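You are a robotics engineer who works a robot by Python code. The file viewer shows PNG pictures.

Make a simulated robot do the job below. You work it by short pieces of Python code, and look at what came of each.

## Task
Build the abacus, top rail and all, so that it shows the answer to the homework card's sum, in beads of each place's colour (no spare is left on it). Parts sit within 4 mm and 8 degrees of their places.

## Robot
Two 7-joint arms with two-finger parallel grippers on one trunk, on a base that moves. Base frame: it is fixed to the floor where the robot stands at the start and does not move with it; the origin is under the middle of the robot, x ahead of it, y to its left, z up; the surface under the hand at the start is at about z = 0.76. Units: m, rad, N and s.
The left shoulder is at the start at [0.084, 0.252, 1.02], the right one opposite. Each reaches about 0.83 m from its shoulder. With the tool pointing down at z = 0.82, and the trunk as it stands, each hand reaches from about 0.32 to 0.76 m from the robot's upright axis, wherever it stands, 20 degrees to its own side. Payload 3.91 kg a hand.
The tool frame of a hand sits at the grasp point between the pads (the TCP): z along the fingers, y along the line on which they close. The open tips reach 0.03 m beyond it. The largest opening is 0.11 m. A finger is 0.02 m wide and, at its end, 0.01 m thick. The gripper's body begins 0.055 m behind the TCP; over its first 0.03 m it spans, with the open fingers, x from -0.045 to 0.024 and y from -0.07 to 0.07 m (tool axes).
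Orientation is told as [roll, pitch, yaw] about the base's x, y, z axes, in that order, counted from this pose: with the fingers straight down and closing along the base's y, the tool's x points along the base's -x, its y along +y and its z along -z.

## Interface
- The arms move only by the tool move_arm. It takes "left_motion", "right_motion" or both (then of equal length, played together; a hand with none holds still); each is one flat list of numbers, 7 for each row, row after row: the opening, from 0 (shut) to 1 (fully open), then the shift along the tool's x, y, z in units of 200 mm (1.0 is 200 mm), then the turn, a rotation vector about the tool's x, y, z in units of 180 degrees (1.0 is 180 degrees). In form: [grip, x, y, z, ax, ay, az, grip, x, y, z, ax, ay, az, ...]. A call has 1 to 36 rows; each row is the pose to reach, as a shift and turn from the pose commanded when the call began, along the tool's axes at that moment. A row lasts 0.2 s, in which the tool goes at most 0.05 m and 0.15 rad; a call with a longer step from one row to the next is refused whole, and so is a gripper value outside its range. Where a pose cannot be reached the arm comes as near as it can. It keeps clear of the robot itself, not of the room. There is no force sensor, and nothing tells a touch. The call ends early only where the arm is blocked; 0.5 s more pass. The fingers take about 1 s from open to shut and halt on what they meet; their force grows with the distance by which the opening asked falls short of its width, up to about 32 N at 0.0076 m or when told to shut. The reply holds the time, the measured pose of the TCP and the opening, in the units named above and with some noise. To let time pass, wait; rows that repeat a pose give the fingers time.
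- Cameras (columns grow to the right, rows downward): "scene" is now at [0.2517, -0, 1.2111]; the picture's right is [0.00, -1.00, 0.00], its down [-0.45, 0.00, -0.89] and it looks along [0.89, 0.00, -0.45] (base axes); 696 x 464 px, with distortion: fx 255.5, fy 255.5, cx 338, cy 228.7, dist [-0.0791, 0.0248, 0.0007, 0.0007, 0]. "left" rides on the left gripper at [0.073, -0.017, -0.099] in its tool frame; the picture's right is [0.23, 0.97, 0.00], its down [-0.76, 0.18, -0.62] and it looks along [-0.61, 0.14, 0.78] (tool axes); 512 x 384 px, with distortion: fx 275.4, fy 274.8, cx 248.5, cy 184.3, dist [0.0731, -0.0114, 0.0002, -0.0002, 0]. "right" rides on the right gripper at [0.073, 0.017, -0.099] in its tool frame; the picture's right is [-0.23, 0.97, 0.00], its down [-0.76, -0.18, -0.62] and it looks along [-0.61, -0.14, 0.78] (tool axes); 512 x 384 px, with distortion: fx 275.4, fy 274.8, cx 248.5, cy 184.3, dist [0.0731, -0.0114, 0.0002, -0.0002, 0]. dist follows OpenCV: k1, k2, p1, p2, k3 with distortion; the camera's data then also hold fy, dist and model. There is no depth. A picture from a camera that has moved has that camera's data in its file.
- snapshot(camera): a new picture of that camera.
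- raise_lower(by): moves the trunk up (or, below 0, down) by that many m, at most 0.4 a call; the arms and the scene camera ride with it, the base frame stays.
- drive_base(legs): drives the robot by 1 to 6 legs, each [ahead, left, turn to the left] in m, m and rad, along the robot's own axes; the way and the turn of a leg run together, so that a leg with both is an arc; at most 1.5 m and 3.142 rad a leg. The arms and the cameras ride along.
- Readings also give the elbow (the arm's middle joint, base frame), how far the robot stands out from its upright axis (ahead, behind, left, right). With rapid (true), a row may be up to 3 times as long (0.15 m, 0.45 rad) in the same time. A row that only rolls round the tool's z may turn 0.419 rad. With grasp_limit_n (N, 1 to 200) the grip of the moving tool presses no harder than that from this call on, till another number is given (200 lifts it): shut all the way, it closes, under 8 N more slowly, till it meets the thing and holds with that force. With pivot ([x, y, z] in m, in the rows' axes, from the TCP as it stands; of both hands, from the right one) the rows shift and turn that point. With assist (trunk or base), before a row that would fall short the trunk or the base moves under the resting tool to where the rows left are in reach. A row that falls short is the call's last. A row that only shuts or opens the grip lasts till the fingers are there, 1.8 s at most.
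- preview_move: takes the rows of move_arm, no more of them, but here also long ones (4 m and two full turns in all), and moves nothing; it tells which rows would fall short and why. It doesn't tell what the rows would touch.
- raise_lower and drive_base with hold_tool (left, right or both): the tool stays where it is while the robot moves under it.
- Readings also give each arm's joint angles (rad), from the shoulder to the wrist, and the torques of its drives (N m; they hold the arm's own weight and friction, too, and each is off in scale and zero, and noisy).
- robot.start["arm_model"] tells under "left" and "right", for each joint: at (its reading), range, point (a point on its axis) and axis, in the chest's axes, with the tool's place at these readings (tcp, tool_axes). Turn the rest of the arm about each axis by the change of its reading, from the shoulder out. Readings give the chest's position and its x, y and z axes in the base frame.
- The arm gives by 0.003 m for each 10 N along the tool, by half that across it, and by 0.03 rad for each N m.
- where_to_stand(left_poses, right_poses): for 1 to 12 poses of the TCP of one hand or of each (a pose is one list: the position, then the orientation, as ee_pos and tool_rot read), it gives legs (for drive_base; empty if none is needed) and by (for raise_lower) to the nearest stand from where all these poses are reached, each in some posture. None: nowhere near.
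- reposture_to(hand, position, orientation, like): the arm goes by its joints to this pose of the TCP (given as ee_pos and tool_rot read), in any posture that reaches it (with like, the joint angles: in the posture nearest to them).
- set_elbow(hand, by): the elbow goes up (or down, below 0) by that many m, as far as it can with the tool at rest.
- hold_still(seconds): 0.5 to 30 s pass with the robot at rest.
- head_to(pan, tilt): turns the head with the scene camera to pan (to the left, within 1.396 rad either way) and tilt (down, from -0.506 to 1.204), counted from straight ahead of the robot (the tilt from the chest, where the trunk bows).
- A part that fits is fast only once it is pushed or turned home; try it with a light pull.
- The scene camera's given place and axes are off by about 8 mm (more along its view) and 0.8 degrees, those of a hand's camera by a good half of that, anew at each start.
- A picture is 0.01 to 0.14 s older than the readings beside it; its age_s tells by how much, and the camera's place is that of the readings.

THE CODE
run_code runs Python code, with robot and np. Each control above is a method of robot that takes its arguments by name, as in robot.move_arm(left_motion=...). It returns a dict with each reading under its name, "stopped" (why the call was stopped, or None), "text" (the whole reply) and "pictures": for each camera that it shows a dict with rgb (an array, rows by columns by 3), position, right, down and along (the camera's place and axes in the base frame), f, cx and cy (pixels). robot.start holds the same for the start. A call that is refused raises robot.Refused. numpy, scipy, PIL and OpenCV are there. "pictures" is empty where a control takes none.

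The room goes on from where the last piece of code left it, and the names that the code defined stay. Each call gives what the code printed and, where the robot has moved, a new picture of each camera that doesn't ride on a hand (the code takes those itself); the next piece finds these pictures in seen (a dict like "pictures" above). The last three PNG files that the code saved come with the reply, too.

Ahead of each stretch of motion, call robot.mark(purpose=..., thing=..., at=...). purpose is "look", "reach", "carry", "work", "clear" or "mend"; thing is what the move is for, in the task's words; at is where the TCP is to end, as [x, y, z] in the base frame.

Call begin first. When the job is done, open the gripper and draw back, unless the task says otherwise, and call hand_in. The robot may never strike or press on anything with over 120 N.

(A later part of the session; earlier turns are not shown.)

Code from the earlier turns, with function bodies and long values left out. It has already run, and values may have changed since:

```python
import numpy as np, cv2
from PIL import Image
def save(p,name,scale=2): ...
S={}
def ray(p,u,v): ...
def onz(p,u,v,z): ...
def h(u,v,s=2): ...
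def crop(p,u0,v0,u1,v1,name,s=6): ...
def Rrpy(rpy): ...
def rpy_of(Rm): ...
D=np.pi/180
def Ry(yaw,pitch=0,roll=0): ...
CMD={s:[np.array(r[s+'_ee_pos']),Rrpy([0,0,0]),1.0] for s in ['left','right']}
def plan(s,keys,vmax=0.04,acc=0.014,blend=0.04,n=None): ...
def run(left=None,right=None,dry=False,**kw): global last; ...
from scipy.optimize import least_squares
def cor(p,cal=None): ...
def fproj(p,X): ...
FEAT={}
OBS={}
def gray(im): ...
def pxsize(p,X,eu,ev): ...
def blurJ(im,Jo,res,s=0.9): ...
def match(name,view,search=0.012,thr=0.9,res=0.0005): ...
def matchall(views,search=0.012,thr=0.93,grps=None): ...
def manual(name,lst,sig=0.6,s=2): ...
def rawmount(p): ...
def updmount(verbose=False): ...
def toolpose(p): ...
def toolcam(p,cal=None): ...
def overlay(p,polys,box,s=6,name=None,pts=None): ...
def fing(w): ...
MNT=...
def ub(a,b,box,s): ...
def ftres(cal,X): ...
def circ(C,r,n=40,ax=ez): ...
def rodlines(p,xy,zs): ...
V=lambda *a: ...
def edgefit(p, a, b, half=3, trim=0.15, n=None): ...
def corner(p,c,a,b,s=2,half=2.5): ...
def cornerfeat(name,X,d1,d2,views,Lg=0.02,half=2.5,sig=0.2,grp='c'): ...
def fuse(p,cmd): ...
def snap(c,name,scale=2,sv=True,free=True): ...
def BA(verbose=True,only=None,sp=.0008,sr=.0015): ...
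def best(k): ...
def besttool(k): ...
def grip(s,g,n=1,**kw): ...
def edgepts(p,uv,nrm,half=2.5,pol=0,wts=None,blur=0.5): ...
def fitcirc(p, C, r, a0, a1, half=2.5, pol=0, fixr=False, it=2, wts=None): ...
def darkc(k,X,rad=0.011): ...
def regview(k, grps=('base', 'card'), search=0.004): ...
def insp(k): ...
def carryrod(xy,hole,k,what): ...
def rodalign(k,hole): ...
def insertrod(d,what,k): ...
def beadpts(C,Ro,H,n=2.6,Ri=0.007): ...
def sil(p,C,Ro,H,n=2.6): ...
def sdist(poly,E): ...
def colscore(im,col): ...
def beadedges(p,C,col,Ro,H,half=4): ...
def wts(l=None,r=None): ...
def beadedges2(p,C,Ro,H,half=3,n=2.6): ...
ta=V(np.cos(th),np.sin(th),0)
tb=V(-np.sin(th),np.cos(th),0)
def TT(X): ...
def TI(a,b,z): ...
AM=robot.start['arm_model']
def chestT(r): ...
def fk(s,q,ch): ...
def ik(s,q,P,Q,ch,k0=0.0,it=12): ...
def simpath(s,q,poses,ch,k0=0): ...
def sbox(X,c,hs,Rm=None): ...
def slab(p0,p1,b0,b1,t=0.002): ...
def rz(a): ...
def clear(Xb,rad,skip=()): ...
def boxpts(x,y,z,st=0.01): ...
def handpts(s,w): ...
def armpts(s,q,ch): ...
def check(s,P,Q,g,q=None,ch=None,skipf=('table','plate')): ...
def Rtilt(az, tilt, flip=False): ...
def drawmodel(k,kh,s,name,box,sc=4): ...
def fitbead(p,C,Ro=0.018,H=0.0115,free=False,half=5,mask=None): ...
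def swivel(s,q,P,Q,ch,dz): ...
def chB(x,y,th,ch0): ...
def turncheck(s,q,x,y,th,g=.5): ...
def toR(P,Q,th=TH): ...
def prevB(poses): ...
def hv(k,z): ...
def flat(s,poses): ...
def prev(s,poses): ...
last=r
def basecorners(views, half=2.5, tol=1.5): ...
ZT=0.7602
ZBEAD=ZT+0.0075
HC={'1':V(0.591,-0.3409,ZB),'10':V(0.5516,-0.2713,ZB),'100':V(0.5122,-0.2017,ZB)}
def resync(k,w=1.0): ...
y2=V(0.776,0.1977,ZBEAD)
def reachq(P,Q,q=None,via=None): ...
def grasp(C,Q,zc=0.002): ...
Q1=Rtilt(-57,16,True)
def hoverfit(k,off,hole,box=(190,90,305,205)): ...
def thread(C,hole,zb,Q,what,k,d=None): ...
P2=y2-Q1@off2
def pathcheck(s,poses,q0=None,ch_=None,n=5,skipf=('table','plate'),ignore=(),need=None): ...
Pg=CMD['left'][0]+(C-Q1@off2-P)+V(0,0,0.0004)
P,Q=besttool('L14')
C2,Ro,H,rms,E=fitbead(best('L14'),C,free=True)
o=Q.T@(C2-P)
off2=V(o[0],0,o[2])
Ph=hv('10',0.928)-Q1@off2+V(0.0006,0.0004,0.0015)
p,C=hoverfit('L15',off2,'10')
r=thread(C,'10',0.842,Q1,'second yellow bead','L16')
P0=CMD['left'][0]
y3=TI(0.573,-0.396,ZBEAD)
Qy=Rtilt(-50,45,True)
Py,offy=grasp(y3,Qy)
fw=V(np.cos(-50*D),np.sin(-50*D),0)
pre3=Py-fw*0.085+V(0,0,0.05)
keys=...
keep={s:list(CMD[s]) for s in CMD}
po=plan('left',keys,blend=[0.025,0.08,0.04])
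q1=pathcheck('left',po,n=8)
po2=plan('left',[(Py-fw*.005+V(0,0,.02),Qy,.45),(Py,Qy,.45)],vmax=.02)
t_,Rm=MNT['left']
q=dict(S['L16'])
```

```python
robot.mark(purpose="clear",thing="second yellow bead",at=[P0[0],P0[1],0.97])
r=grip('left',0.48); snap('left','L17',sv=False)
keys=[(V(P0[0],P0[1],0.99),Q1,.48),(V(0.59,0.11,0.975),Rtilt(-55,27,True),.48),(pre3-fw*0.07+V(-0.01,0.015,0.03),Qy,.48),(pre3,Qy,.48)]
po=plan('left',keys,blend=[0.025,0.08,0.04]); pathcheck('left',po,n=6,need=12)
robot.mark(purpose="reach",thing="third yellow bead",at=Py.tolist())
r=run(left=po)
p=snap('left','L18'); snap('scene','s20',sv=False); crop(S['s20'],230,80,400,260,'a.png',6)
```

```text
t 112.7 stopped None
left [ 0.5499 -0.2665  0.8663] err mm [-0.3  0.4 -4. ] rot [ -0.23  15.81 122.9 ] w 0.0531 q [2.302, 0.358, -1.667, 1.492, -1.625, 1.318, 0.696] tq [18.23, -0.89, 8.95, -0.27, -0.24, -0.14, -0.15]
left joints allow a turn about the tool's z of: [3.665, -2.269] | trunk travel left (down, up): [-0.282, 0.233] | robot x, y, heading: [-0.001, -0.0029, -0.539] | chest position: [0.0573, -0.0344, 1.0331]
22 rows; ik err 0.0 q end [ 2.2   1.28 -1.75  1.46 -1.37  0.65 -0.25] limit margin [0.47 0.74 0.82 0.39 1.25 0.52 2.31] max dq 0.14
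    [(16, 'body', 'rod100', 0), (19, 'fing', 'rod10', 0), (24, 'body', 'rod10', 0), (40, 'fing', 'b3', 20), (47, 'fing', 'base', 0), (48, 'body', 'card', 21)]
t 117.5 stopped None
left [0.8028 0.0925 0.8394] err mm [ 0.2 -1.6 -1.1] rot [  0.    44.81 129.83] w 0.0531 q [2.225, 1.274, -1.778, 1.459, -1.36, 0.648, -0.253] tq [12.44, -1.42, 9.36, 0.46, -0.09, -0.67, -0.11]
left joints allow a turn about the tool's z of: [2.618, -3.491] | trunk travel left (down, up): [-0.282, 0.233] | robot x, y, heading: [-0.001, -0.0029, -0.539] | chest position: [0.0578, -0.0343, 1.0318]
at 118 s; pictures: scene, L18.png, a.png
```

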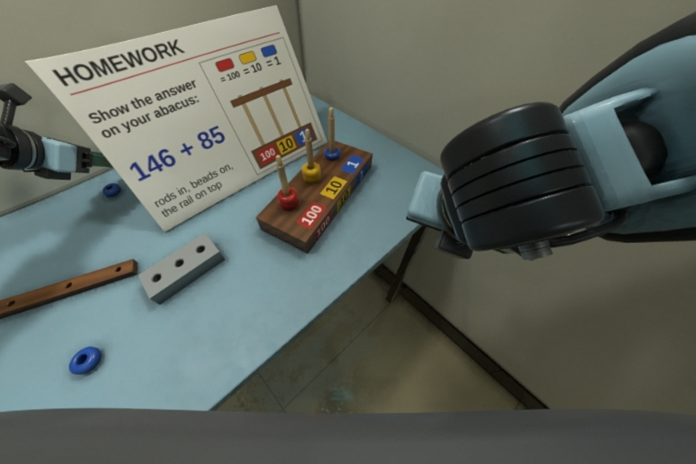

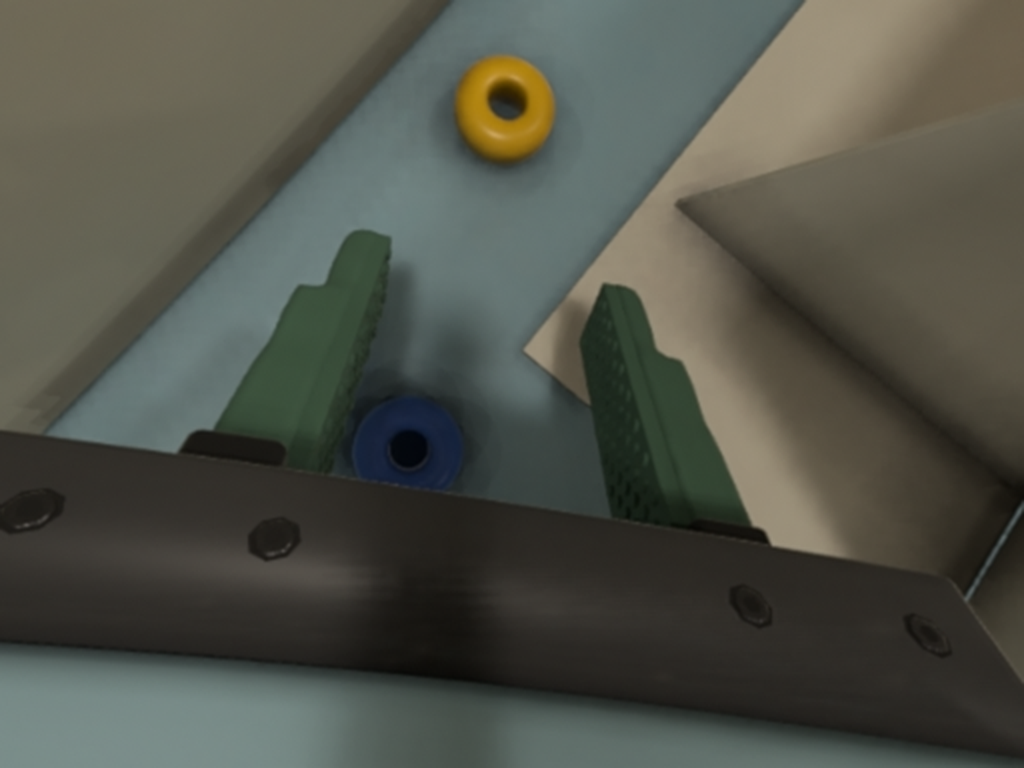

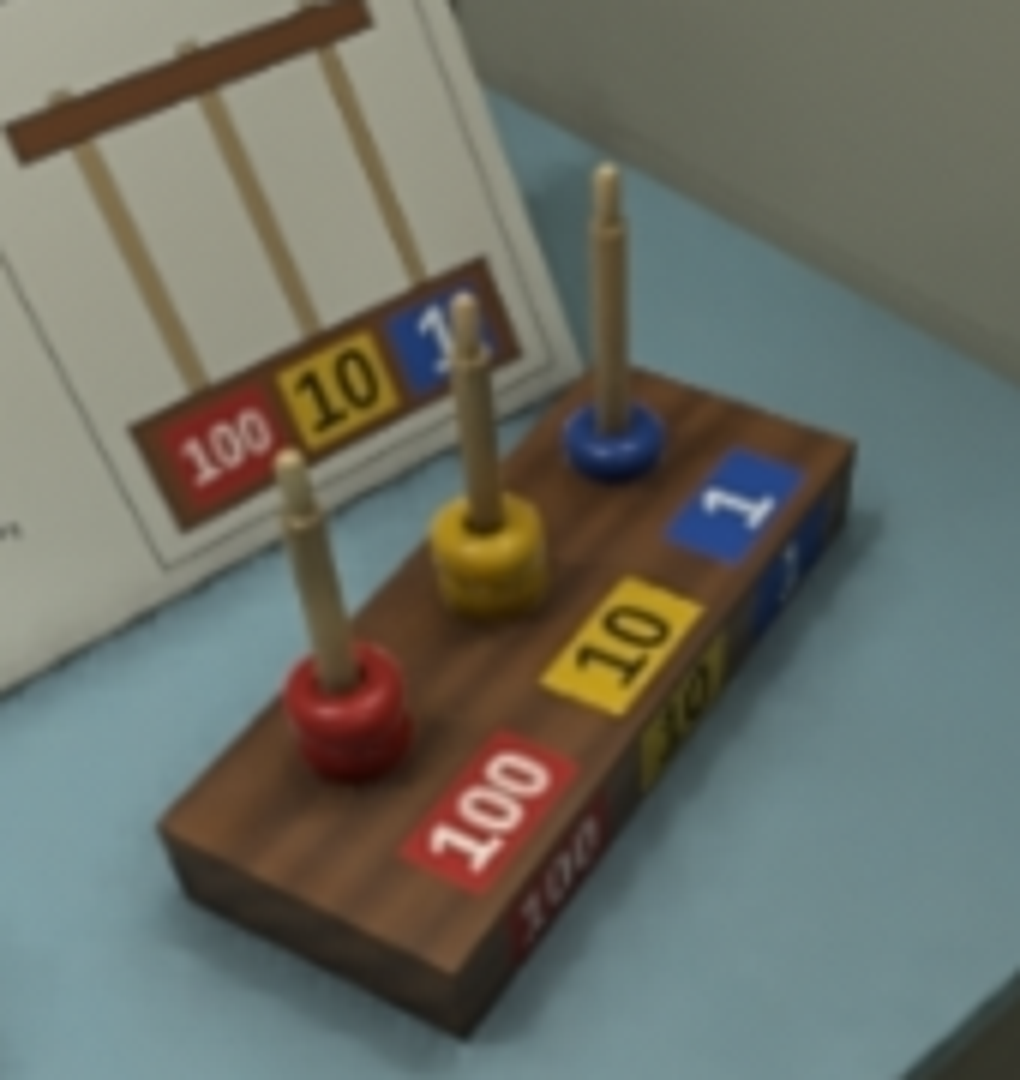

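```python
p=best('L18'); P,Q=besttool('L18'); C,Ro,H,rms,E=fitbead(p,onz(p,*h(505,108),ZBEAD),free=True); print(P,C,TT(C),Ro,rms)
print('plate corner',TT(onz(p,*h(523,350),ZT+.002)),'fin tip',TT(onz(p,*h(676,204),ZT+.002)),'far edge',[TT(onz(p,*h(u,v),ZT)) for u,v in [(455,2),(48,432)]],'b3',fitbead(p,V(.796,.1215,ZBEAD),mask=lambda E:E[:,1]<236)[0])
o,w=ray(p,*h(1020,100)); o=TT(o); w=V(w@ta,w@tb,w[2]); print('fin edge',o+w*(-0.415-o[1])/w[1])
WALLA=0.62; y3=C.copy(); qn=np.array(last['left_joint angles'])
for tilt in [45,50]:
    for az in [-38,-42,-46,-50]:
        Qt=Rtilt(az,tilt,True); Pt,o_=grasp(y3,Qt); q,e=ik('left',qn,Pt,Qt,chestT(last),it=40); print(tilt,az,np.round(o_*1e3,1),check('left',Pt,Qt,.43,q,chestT(last))[:5])
```

```text
[0.8027 0.0931 0.8394] [0.8694 0.0161 0.7677] [ 0.5755 -0.3984  0.7677] 0.018105513260018715 0.10174060900506277
plate corner [ 0.5156 -0.3344  0.7622] fin tip [ 0.5036 -0.4179  0.7622] far edge [array([ 0.6161, -0.4224,  0.7602]), array([ 0.6167, -0.2195,  0.7602])] b3 [0.7966 0.1204 0.7677]
fin edge [ 0.476  -0.415   0.8645]
45 -38 [-6.   0.  26.2] [(3, 'wrist', 'card'), (10, 'fing', 'fwall'), (22, 'body', 'fwall'), (22, 'body', 'strut'), (25, 'body', 'b3')]
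45 -42 [-6.   0.  26.2] [(9, 'fing', 'fwall'), (11, 'wrist', 'card'), (17, 'body', 'fwall'), (26, 'cam', 'fwall'), (26, 'fing', 'strut')]
45 -46 [-6.   0.  26.2] [(9, 'fing', 'fwall'), (13, 'body', 'fwall'), (19, 'wrist', 'card'), (23, 'cam', 'fwall'), (26, 'fing', 'strut')]
45 -50 [-6.   0.  26.2] [(7, 'fing', 'fwall'), (9, 'body', 'fwall'), (21, 'cam', 'fwall'), (27, 'fing', 'strut'), (28, 'wrist', 'card')]
50 -38 [-6.   0.  26.2] [(10, 'fing', 'fwall'), (11, 'wrist', 'card'), (17, 'body', 'b3'), (22, 'body', 'strut'), (24, 'fing', 'strut')]
50 -42 [-6.   0.  26.2] [(10, 'fing', 'fwall'), (19, 'body', 'b3'), (19, 'wrist', 'card'), (21, 'body', 'fwall'), (25, 'fing', 'strut')]
50 -46 [-6.   0.  26.2] [(9, 'fing', 'fwall'), (17, 'body', 'fwall'), (21, 'body', 'b3'), (25, 'fing', 'strut'), (27, 'body', 'plate')]
50 -50 [-6.   0.  26.2] [(8, 'fing', 'fwall'), (12, 'body', 'fwall'), (22, 'body', 'b3'), (26, 'fing', 'strut'), (27, 'body', 'plate')]
at 118 s; pictures: none, as the robot has not moved
```

```python
Qy=Rtilt(-45,46,True); offy=V(-0.0058,0,0.026); Py=y3-Qy@offy; fw=V(np.cos(-45*D),np.sin(-45*D),0)
print('lowest corner',(Py+Qy@V(-.01,0,.03))[2]-ZT)
Pg=Py+(CMD['left'][0]-P)*V(1,1,1)+V(0,0,0.0004)
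po=plan('left',[(Pg-fw*.008+V(0,0,.028),Qy,.44),(Pg,Qy,.43)],vmax=.018,acc=.007,blend=0.02); pathcheck('left',po,n=6,need=7)
robot.mark(purpose="reach",thing="third yellow bead",at=Py.tolist())
r=run(left=po)
p=snap('left','L19'); P,Q=besttool('L19'); C2,Ro,H,rms,E=fitbead(best('L19'),y3,free=True); o=Q.T@(C2-P); print(P,C2,Ro,rms,o)
overlay(best('L19'),[(fproj(toolcam(S['L19']),f),(255,255,0)) for f in fing(r['left_grip_width'])],(150,80,340,230),5,'a.png',pts=[(e,(255,255,255)) for e in E]);
```

```text
lowest corner 0.0017001393567417367
9 rows; ik err 0.0 q end [ 2.11  0.99 -1.79  1.14 -1.35  0.51 -0.19] limit margin [0.74 1.3  0.77 1.06 1.47 1.37 2.76] max dq 0.06
    [(9, 'fing', 'fwall', 7), (15, 'body', 'fwall', 7), (16, 'wrist', 'card', 5), (25, 'cam', 'fwall', 8), (26, 'body', 'b3', 8), (27, 'fing', 'strut', 8)]
t 119.6 stopped None
left [0.8589 0.0269 0.79  ] err mm [ 0.  -0.6 -1.4] rot [ -0.06  46.01 134.82] w 0.048 q [2.087, 0.984, -1.752, 1.136, -1.367, 0.524, -0.192] tq [16.38, 0.13, 7.88, 0.11, -0.13, -0.69, -0.1]
left joints allow a turn about the tool's z of: [2.793, -3.665] | trunk travel left (down, up): [-0.282, 0.233] | robot x, y, heading: [-0.001, -0.0029, -0.539] | chest position: [0.0578, -0.0343, 1.0318]
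[0.8592 0.027  0.7904] [0.8686 0.0169 0.7677] 0.017965490028989003 0.10600901534447704 [-0.0067  0.0004  0.0257]
at 120 s; pictures: scene, L19.png, a.png
```

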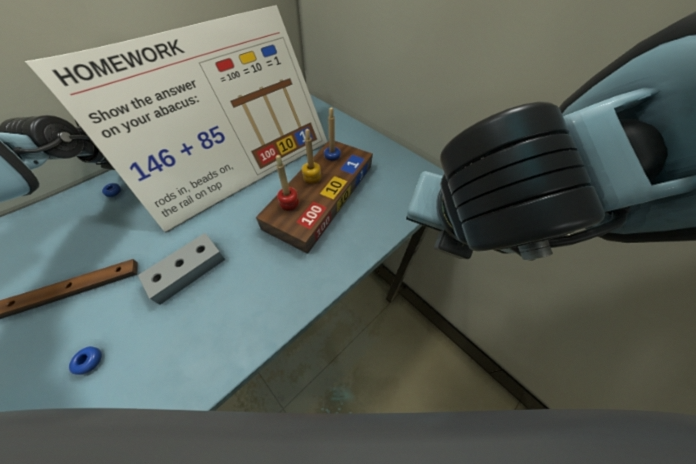

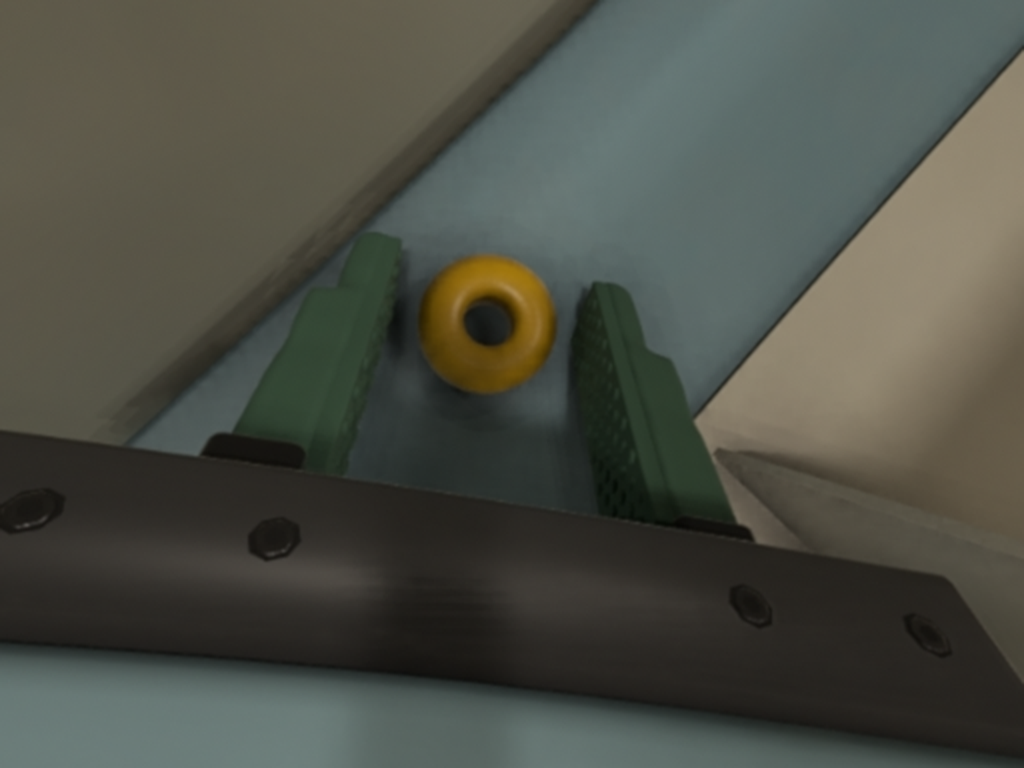

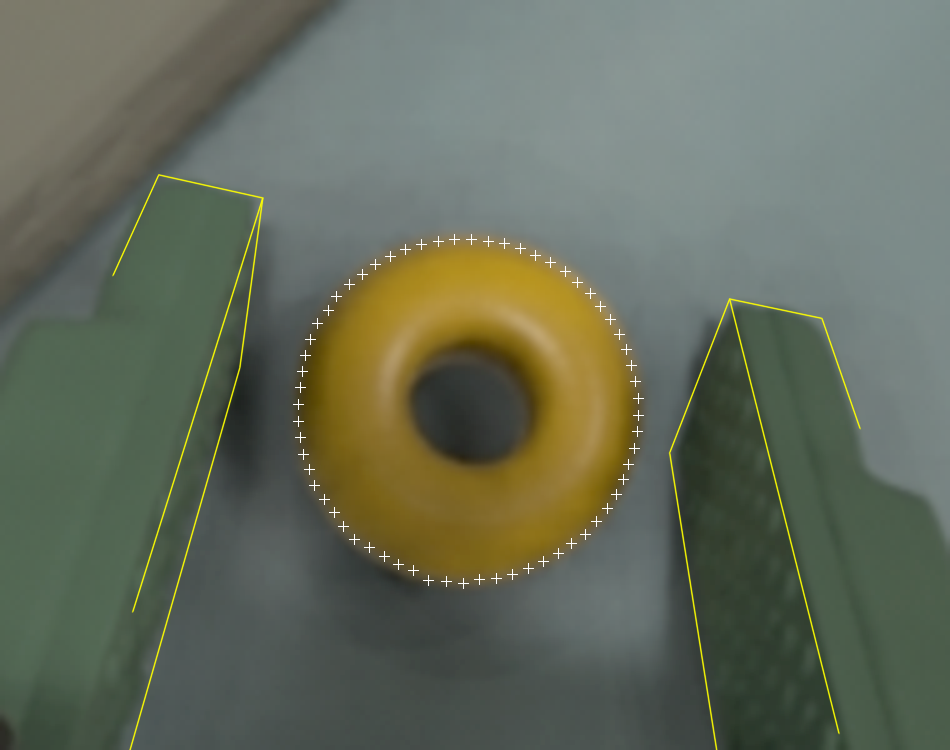

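```python
offy=V(o[0],0,o[2])
robot.mark(purpose="carry",thing="third yellow bead",at=(hv('10',0.93)-Rtilt(8,46,True)@offy).tolist())
r=grip('left',0.0,grasp_limit_n=15); snap('left','L20',sv=False)
Image.fromarray(np.hstack([overlay(S[k],[],(150,80,340,230),4) for k in ['L19','L20']])).save('a.png')
keep={s:list(CMD[s]) for s in CMD}
PRr,QRr,_,_=fk('right',last['right_joint angles'],chestT(last))
RP=[(PRr+X@QRr.T,rad) for X,rad in handpts('right',.055).values()]+list(armpts('right',last['right_joint angles'],chestT(last)).values())
def armgap(P,Q,q):
    LP=[(P+X@Q.T,rad) for X,rad in handpts('left',.05).values()]+list(armpts('left',q,chestT(last)).values())
    from scipy.spatial.distance import cdist
    return min((cdist(a,b)-np.reshape(ra,(-1,1))-np.reshape(rb,(1,-1))).min() for a,ra in LP for b,rb in RP)
for az in [0,8,14]:
    Qz=Rtilt(az,46,True); Ph=hv('10',0.928)-Qz@offy+V(0.0004,0.0004,0.002)
    po=plan('left',[(Pg-fw*.012+V(0,0,.03),Qy,0),(pre3-fw*0.07+V(-0.01,0.015,0.03),Qy,0),(V(0.62,0.11,0.97),Rtilt(-35,46,True),0),(Ph+V(0,0,.04),Qz,0),(Ph,Qz,0)],blend=[0.02,0.05,0.08,0.03])
    print(az); q1=pathcheck('left',[(a,b,.32) for a,b,c in po],n=7); run(left=po,dry=True); print('gap',armgap(Ph,Qz,q1))
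    CMD['left']=list(po[-1]); po2=plan('left',[(Ph-V(0,0,.088),Qz,.45)]); q2=pathcheck('left',[(a,b,.45) for a,b,c in po2],q1); print('gap',armgap(*po2[-1][:2],q2)); CMD.update({s:list(keep[s]) for s in keep})
    print(prev('left',[x[:2] for x in po[1::2]+po[-1:]+po2[-1:]]))
```

```text
t 120.9 stopped None
left [0.8593 0.0261 0.7892] err mm [ 0.4 -1.4 -2.2] rot [ -0.06  46.01 134.82] w 0.0353 q [2.089, 0.986, -1.754, 1.141, -1.37, 0.522, -0.187] tq [15.91, -0.26, 8.47, -0.24, 0.0, -0.59, -0.2]
left joints allow a turn about the tool's z of: [2.793, -3.665] | trunk travel left (down, up): [-0.282, 0.233] | robot x, y, heading: [-0.001, -0.0029, -0.539] | chest position: [0.0578, -0.0343, 1.0318]
0
22 rows; ik err 0.0 q end [ 2.41  0.15 -1.67  1.59 -2.09  1.8   1.89] limit margin [0.47 0.55 0.77 0.17 0.77 0.18 1.11] max dq 0.22
    [(15, 'fing', 'fwall', 0), (16, 'body', 'fwall', 0), (16, 'wrist', 'card', 1), (21, 'fing', 'rod10', 21), (27, 'cam', 'fwall', 0), (31, 'body', 'b3', 0), (34, 'body', 'strut', 0)]
PREVIEW: every row is in reach
gap 0.03479407878831589
6 rows; ik err 0.0 q end [ 2.28  0.14 -1.77  1.61 -2.2   1.73  2.  ] limit margin [0.56 0.55 0.8  0.9  0.66 0.21 1.01] max dq 0.04
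    [(7, 'body', 'rod100', 5), (18, 'fing', 'rod10', 1), (18, 'fing', 'rod100', 3), (34, 'body', 'rod10', 5), (37, 'fing', 'rod1', 2)]
gap 0.021526839306684073
every row is in reach
8
22 rows; ik err 0.0 q end [ 2.41  0.09 -1.67  1.49 -2.06  1.88  1.97] limit margin [0.47 0.49 0.77 0.16 0.77 0.11 1.04] max dq 0.23
    [(15, 'fing', 'fwall', 0), (16, 'body', 'fwall', 0), (16, 'wrist', 'card', 1), (21, 'fing', 'rod10', 21), (27, 'cam', 'fwall', 0), (31, 'body', 'b3', 0), (34, 'body', 'strut', 0)]
PREVIEW: every row is in reach
gap 0.03574855539357219
6 rows; ik err 0.0 q end [ 2.27  0.09 -1.76  1.51 -2.16  1.8   2.07] limit margin [0.57 0.49 0.8  1.   0.7  0.13 0.93] max dq 0.04
    [(16, 'body', 'rod100', 5), (18, 'fing', 'rod10', 1), (23, 'fing', 'rod100', 2), (34, 'body', 'rod10', 5), (36, 'fing', 'rod1', 2)]
gap 0.013251571267205081
every row is in reach
14
22 rows; ik err 0.0 q end [ 2.4   0.05 -1.67  1.41 -2.04  1.93  2.02] limit margin [0.47 0.45 0.77 0.16 0.77 0.06 0.99] max dq 0.24
    [(15, 'fing', 'fwall', 0), (16, 'body', 'fwall', 0), (16, 'wrist', 'card', 1), (21, 'fing', 'rod10', 21), (27, 'cam', 'fwall', 0), (31, 'body', 'b3', 0), (34, 'body', 'strut', 0)]
PREVIEW: every row is in reach
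gap 0.04057478837881012
6 rows; ik err 0.0 q end [ 2.27  0.04 -1.76  1.43 -2.13  1.85  2.12] limit margin [0.57 0.44 0.81 1.08 0.73 0.08 0.89] max dq 0.04
    [(18, 'fing', 'rod10', 2), (22, 'body', 'rod100', 5), (26, 'fing', 'rod100', 2), (34, 'body', 'rod10', 5), (34, 'fing', 'rod1', 3)]
gap 0.012612073782116102
every row is in reach
at 121 s; pictures: scene, a.png
```

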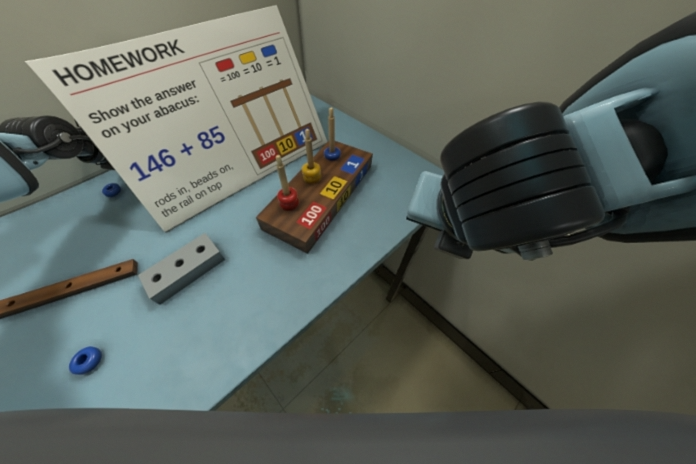

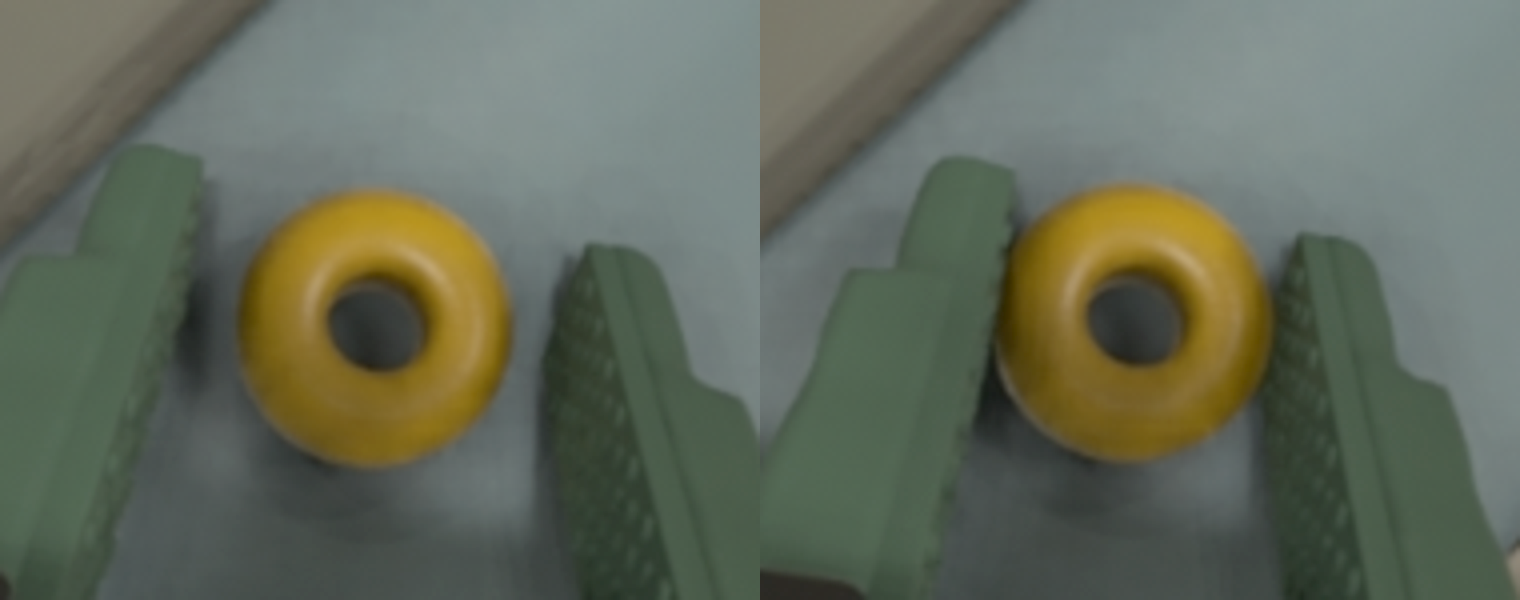

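```python
offy=V(-0.0062,0,0.0257)
Qz=Rtilt(2,46,True); Ph=hv('10',0.928)-Qz@offy+V(0.0004,0.0004,0.002)
po=plan('left',[(Pg-fw*.012+V(0,0,.03),Qy,0),(pre3-fw*0.07+V(-0.01,0.015,0.03),Qy,0),(V(0.63,0.11,0.965),Rtilt(-38,46,True),0),(Ph+V(0,0,.04),Qz,0),(Ph,Qz,0)],blend=[0.02,0.05,0.08,0.03],vmax=0.036)
pathcheck('left',[(a,b,.32) for a,b,c in po],n=9,need=12)
print(min(min(clear((a+b@offy)[None],0.019,('table','plate','rod10')).values()) for a,b,c in po))
robot.mark(purpose="carry",thing="third yellow bead",at=Ph.tolist())
r=run(left=po)
p,C=hoverfit('L21',offy,'10',(190,105,305,215))
```

```text
24 rows; ik err 0.0 q end [ 2.41  0.14 -1.67  1.57 -2.08  1.82  1.91] limit margin [0.48 0.54 0.77 0.19 0.76 0.17 1.09] max dq 0.2
    [(15, 'fing', 'fwall', 0), (16, 'body', 'fwall', 0), (16, 'wrist', 'card', 1), (21, 'fing', 'rod10', 23), (27, 'cam', 'fwall', 0), (31, 'body', 'b3', 0), (34, 'body', 'strut', 0), (34, 'fing', 'strut', 0), (38, 'body', 'card', 3)]
0.02702865724426941
t 126.1 stopped None
left [ 0.5378 -0.2731  0.9491] err mm [-0.  -1.7 -3.2] rot [  -0.17   45.95 -178.42] w 0.0353 q [2.459, 0.127, -1.724, 1.566, -2.03, 1.777, 1.934] tq [17.39, 0.72, 8.37, -1.17, -0.68, 0.26, -0.17]
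left joints allow a turn about the tool's z of: [5.061, -1.222] | trunk travel left (down, up): [-0.282, 0.233] | robot x, y, heading: [-0.001, -0.0029, -0.539] | chest position: [0.0567, -0.0353, 1.0315]
L21 n 8 off [0.2 1.3 0. ] [-0.07  0.01  0.06] rms 0.28
[ 0.5362 -0.273   0.9505] [ 0.5506 -0.2727  0.9282] 0.302129539631693 [-0.006   0.0001  0.0259] to axis [   1.     1.4 -129. ]
at 126 s; pictures: scene, L21.png, b.png
```

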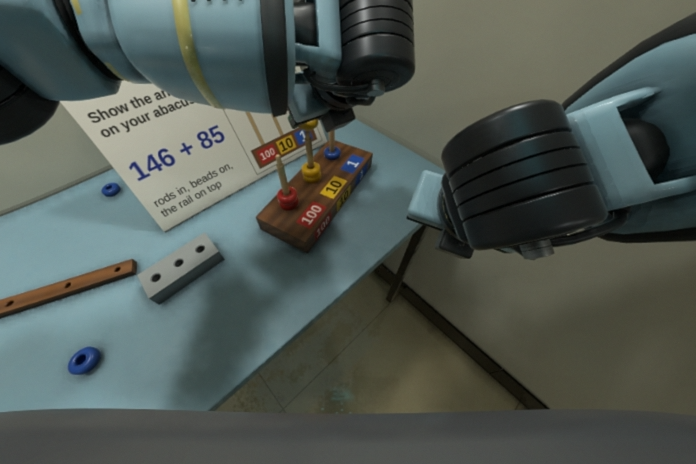

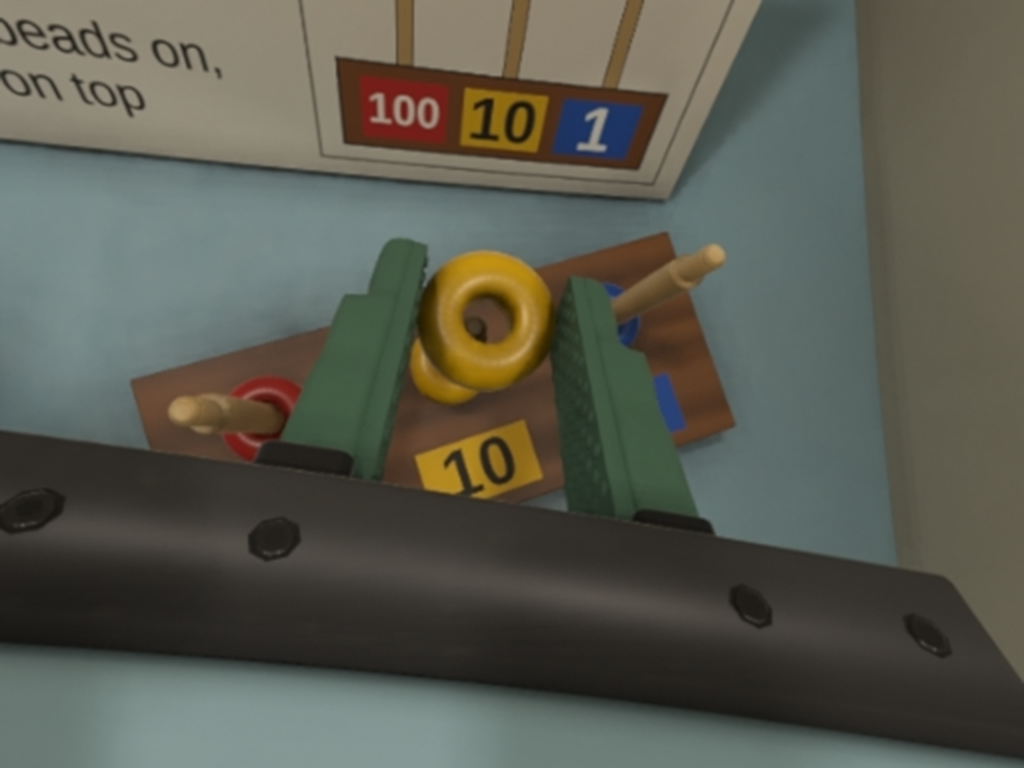

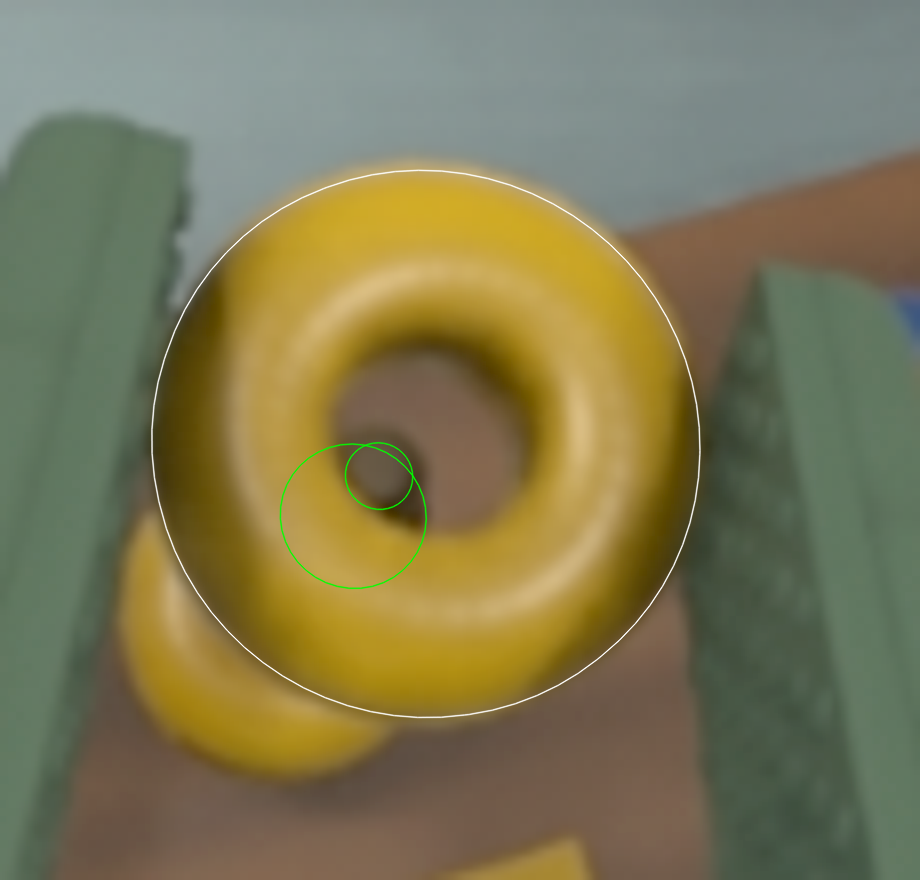

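```python
for k,(u,v) in [('100',(182,411)),('1',(714,255))]:
    t=onz(p,*h(u,v),0.910); print(k,t,np.round((t-HC[k])*1e3,1))
r=thread(C,'10',0.85,Qz,'third yellow bead','L22')
```

```text
100 [ 0.5123 -0.2006  0.91  ] [  0.1   1.1 110.8]
1 [ 0.5921 -0.3415  0.91  ] [  1.1  -0.6 110.8]
7 rows; ik err 0.0 q end [ 2.34  0.13 -1.81  1.59 -2.13  1.71  2.03] limit margin [0.51 0.53 0.75 0.92 0.74 0.23 0.97] max dq 0.02
    [(10, 'fing', 'rod10', 2), (13, 'body', 'rod100', 6), (26, 'fing', 'rod100', 3), (38, 'body', 'rod10', 6)]
t 127.7 stopped None
left [ 0.5398 -0.2711  0.8734] err mm [ 1.  -1.1 -0.7] rot [  -0.17   45.95 -178.42] w 0.0353 q [2.33, 0.126, -1.815, 1.59, -2.135, 1.71, 2.032] tq [17.2, 0.25, 8.15, -0.54, -0.77, 0.31, -0.12]
left joints allow a turn about the tool's z of: [5.061, -1.222] | trunk travel left (down, up): [-0.282, 0.233] | robot x, y, heading: [-0.001, -0.0029, -0.539] | chest position: [0.0576, -0.0335, 1.0342]
at 128 s; pictures: scene, L22.png
```

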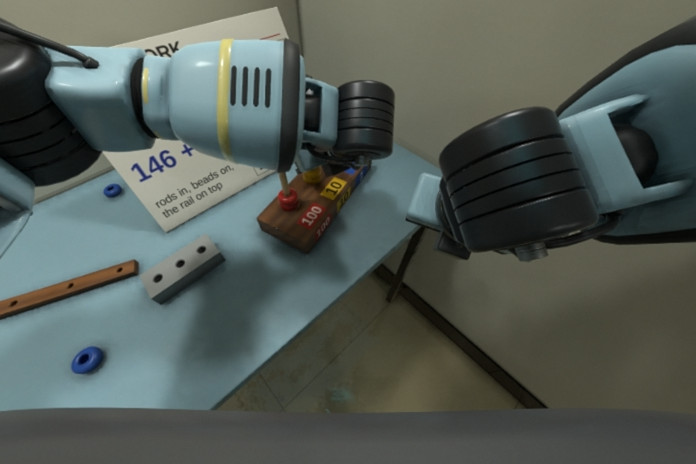

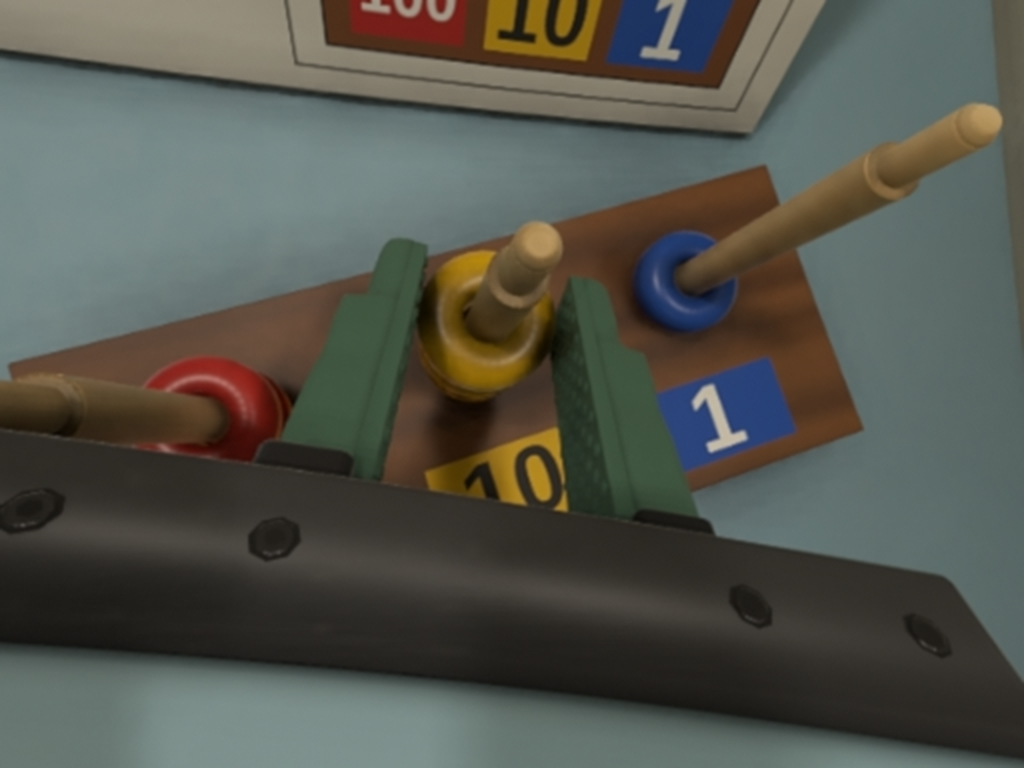

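```python
P0=CMD['left'][0]
robot.mark(purpose="clear",thing="third yellow bead",at=[P0[0]-0.02,P0[1],0.97])
r=grip('left',0.45); snap('left','L23',sv=False)
basecorners(['L23']); regview('L23')
rc=FEAT['railM']['X'].copy(); rd=FEAT['railL']['X']-FEAT['railR']['X']; ryaw=np.degrees(np.arctan2(rd[1],rd[0])); print(rc,ryaw)
Qa=Ry(ryaw); Pa=V(rc[0],rc[1],0.85)
po=plan('left',[(P0+V(-0.012,0,0.115),Qz,.45),(V(0.54,-0.05,0.985),Ry(135,22),.48),(Pa+V(0,-0.02,0.07),Qa,.48),(Pa,Qa,.48)],blend=[0.02,0.08,0.04])
pathcheck('left',po,n=7,need=10)
robot.mark(purpose="reach",thing="top rail",at=[rc[0],rc[1],0.793])
r=run(left=po)
p=snap('left','L24'); snap('scene','s21',sv=False); crop(S['s21'],230,80,400,260,'a.png',6)
```

```text
t 128.3 stopped None
left [ 0.54   -0.2711  0.8734] err mm [ 1.2 -1.1 -0.7] rot [  -0.17   45.95 -178.42] w 0.049 q [2.33, 0.126, -1.815, 1.59, -2.135, 1.71, 2.032] tq [17.05, -0.62, 7.97, -0.74, -0.72, 0.36, -0.15]
left joints allow a turn about the tool's z of: [5.061, -1.222] | trunk travel left (down, up): [-0.282, 0.233] | robot x, y, heading: [-0.001, -0.0029, -0.539] | chest position: [0.0577, -0.0335, 1.0342]
L23 n 6 off [-0.3  1.4  1. ] [-0.02 -0.05  0.05] rms 0.57
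[0.5699 0.1948 0.773 ] 82.05239133532676
22 rows; ik err 0.0 q end [ 2.29  1.59 -1.63  2.11 -1.54  1.62 -0.65] limit margin [0.45 0.53 0.76 0.37 0.74 0.2  0.97] max dq 0.2
    [(17, 'fing', 'rod10', 0), (18, 'body', 'rod100', 0), (18, 'fing', 'rod100', 1), (38, 'fing', 'rod1', 0), (43, 'body', 'rod10', 0), (48, 'fing', 'rail', 21), (54, 'fing', 'base', 0)]
t 133.2 stopped None
left [0.5714 0.1945 0.8492] err mm [ 1.5 -0.3 -0.8] rot [ 0.   -0.4  81.99] w 0.052 q [2.267, 1.587, -1.606, 2.105, -1.546, 1.627, -0.651] tq [6.27, -2.84, 8.34, -0.05, -0.16, -0.01, -0.05]
left joints allow a turn about the tool's z of: [2.269, -3.665] | trunk travel left (down, up): [-0.282, 0.233] | robot x, y, heading: [-0.001, -0.0029, -0.539] | chest position: [0.0573, -0.0353, 1.0331]
at 133 s; pictures: scene, L24.png, a.png
```

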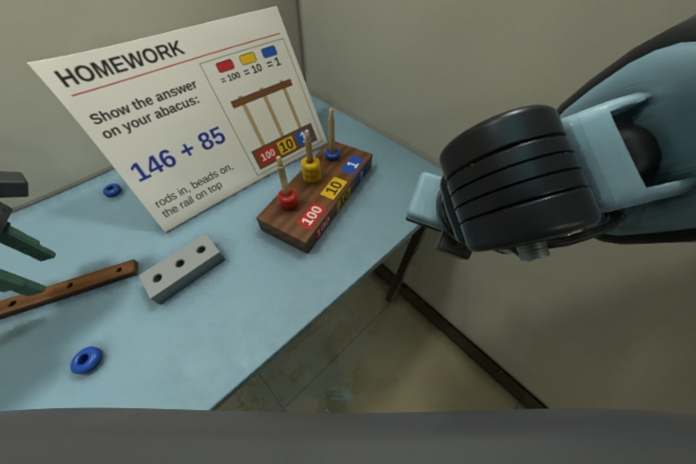

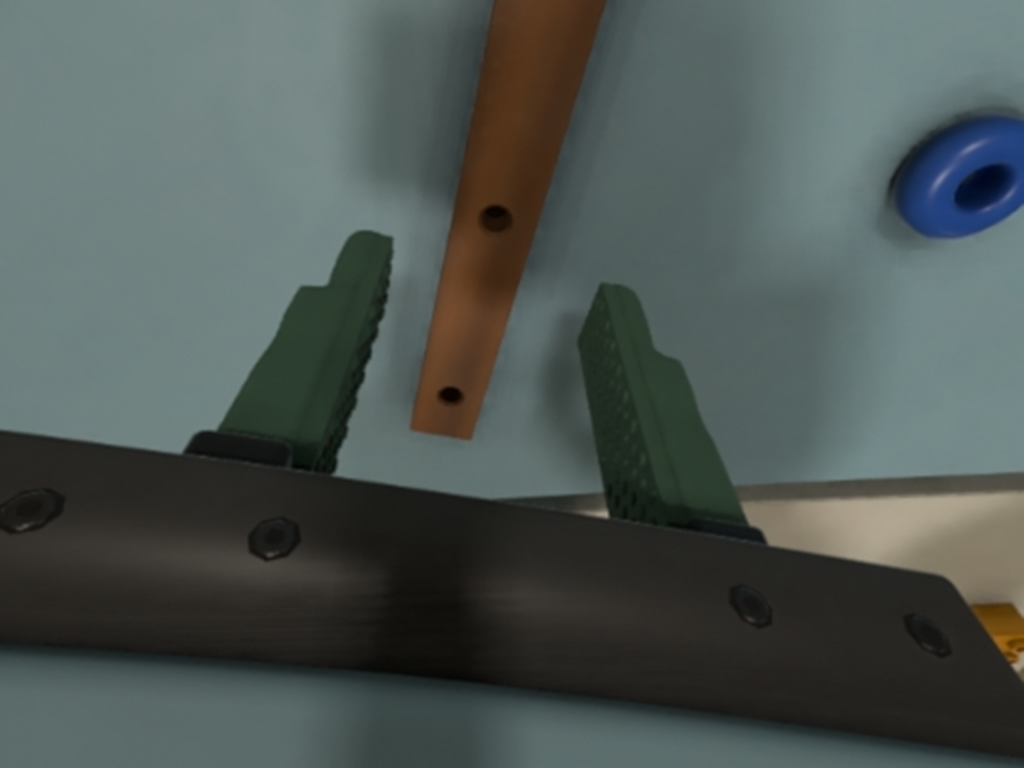

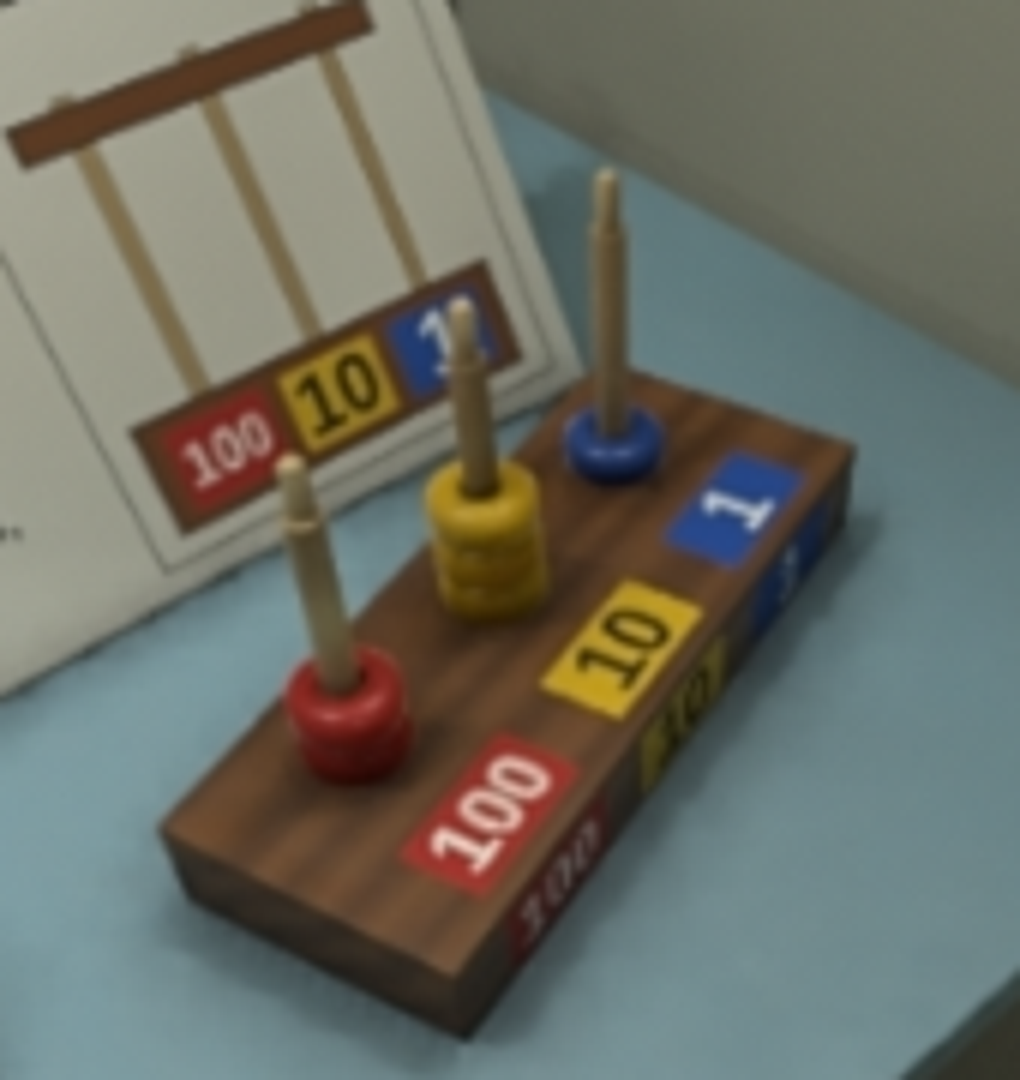

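```python
for k in ['L6']:
    for n in [n for (n,v) in list(OBS) if v==k]: OBS.pop((n,k))
for k in ['R5','R14','R18','R24','R33','scene2']:
    pass
basecorners(['s21']); regview('s21')
BA(only=['lab1_0','lab100_0','railM'])
def railfit(k,z,Cg,yaw):
    p=best(k); u=V(np.cos(yaw*D),np.sin(yaw*D),0); n=V(-u[1],u[0],0); out=[]
    for sg in (-1,1):
        t=np.linspace(-0.1,0.1,120); X=V(Cg[0],Cg[1],z)+np.outer(t,u)+sg*0.014*n; uv=fproj(p,X); nn=fproj(p,X+sg*n*1e-3)-uv; nn/=np.linalg.norm(nn,axis=1)[:,None]
        ok=(uv[:,1]>4)&(uv[:,1]<232)&(np.abs(t)<0.095); e,g=edgepts(p,uv[ok],nn[ok],half=4); W=np.array([onz(p,*x,z) for x in e])-V(Cg[0],Cg[1],z)
        a,b=W@u,W@n; sol=least_squares(lambda x:(b-x[0]-x[1]*a)*1e3,[sg*.014,0],loss='cauchy',f_scale=.15); out.append(sol.x); print('  edge',np.round(sol.x[0]*1e3,2),'deg',np.round(sol.x[1]/D,2),'n',len(e),'med',np.round(np.median(np.abs(sol.fun)),2))
    return out
ZR=0.7725
p=best('L24'); P,Q=besttool('L24'); print(P,rpy_of(Q)/D)
railfit('L24',ZR,rc,ryaw)
hm=fitcirc(p,onz(p,*h(496,218),ZR),.006,0,360,half=2,pol=1); hl=fitcirc(p,onz(p,*h(450,396),ZR),.006,0,360,half=2,pol=1); print(hm[:3],hl[:3],Q.T@(hm[0]-P),Q.T@(hl[0]-P))
overlay(p,[(fproj(p,circ(hm[0],hm[1])),(0,255,0))],(225,90,272,130),20,'a.png')
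save(S['L23'],'b.png')
```

```text
s21 n 36 off [ 0.1  0.2 -0.6] [-0.01 -0.03 -0.01] rms 1.93
scene [2.8 4.6 4.8] [ 0.1  -0.16  0.05] +- [0.6 0.7 0.7] [0.07 0.06 0.07]
left [ 2.7 -2.1  3.4] [-0.2  -0.32 -0.43] +- [0.4 0.4 0.6] [0.08 0.07 0.07]
right [ 1.4  3.5 13.9] [-0.17  0.29  0.13] +- [0.3 0.3 0.5] [0.07 0.06 0.07]
L1 6 rms 0.25 off [ 0.1  0.1 -0.1] [-0.02  0.01 -0.02] []
L10 14 rms 0.08 off [ 0.3  0.1 -0.3] [ 0.    0.01 -0.01] []
L15 14 rms 0.08 off [ 0.7 -0.2  0.1] [ 0.02  0.   -0.01] []
L2 14 rms 0.05 off [ 0.4 -0.  -0.6] [ 0.01  0.03 -0.07] []
L21 8 rms 0.04 off [ 0.1  0.8 -0.1] [-0.04  0.01  0.01] []
L23 6 rms 0.09 off [-0.5  0.7  0.6] [-0.02 -0.03  0.02] []
L5 14 rms 0.07 off [-0.  -0.1 -0.2] [-0.02 -0.05  0.04] []
R1 16 rms 0.15 off [-0.3 -0.5  0.2] [ 0.03  0.04 -0.  ] []
R14 11 rms 0.11 off [0.4 0.5 0.1] [-0.04 -0.01 -0.04] []
R18 9 rms 0.11 off [ 0.1  0.7 -0.4] [-0.03 -0.01  0.02] []
R2 9 rms 0.24 off [ 0.1  0.1 -0.3] [-0.02  0.02 -0.02] []
R24 8 rms 0.09 off [0.4 0.3 0.5] [-0.01  0.    0.1 ] []
R30 18 rms 0.07 off [ 0.   0.9 -0.1] [0.02 0.02 0.03] []
R33 5 rms 0.25 off [0.  0.3 0.1] [ 0.   -0.04  0.06] [('stA', [0.0, -0.7])]
R4 7 rms 0.14 off [ 0.2  0.2 -0.1] [-0.02 -0.01 -0.04] []
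R5 6 rms 0.1 off [ 0.4 -0.   0.1] [ 0.01  0.05 -0.12] []
left 14 rms 0.21 off [ 0.2 -0.3  0.3] [0.02 0.03 0.01] []
right 25 rms 0.08 off [0.2 0.3 0.6] [-0.02  0.01 -0.  ] []
s15 38 rms 0.11 off [-0.4  0.  -0.8] [-0.01  0.02 -0.  ] []
s21 36 rms 0.47 off [ 0.   0.1 -0.5] [ 0.   -0.03 -0.01] [('lab100_0', [2.6, 1.0]), ('lab100_2', [-0.6, -2.7])]
s3 41 rms 0.19 off [0.1 0.1 0.2] [-0.01 -0.01  0.01] []
s4 32 rms 0.15 off [-0.  -0.4 -0.1] [ 0.    0.01 -0.01] []
s5 42 rms 0.14 off [ 0.1 -0.4 -0. ] [ 0.01 -0.01 -0.01] [('lab1_3', [-0.8, 0.1])]
scene 30 rms 0.06 off [-0.   0.4  0.4] [-0.01  0.01  0.01] []
scene2 31 rms 0.05 off [0.  0.2 0.3] [0.01 0.   0.01] []
railM [0.57   0.1948 0.7731] [0.9 0.6 1.1]
lab1_0 [ 0.5211 -0.3488  0.7995] [0.3 0.4 0.6]
lab100_0 [ 0.442  -0.2094  0.7997] [0.3 0.3 0.6]
[0.5706 0.1945 0.8497] [-0.012  -0.3011 82.0881]
  edge -14.18 deg -0.68 n 89 med 0.08
  edge 13.77 deg -0.52 n 93 med 0.05
(array([0.57  , 0.1948, 0.7725]), np.float64(0.0049737255581716435), np.float64(0.4445060416696721)) (array([0.5819, 0.2751, 0.7725]), np.float64(0.005232790361175301), np.float64(0.24220001870342014)) [0.0002 0.0007 0.0772] [-0.081  -0.0001  0.0776]
at 133 s; pictures: a.png, b.png
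```

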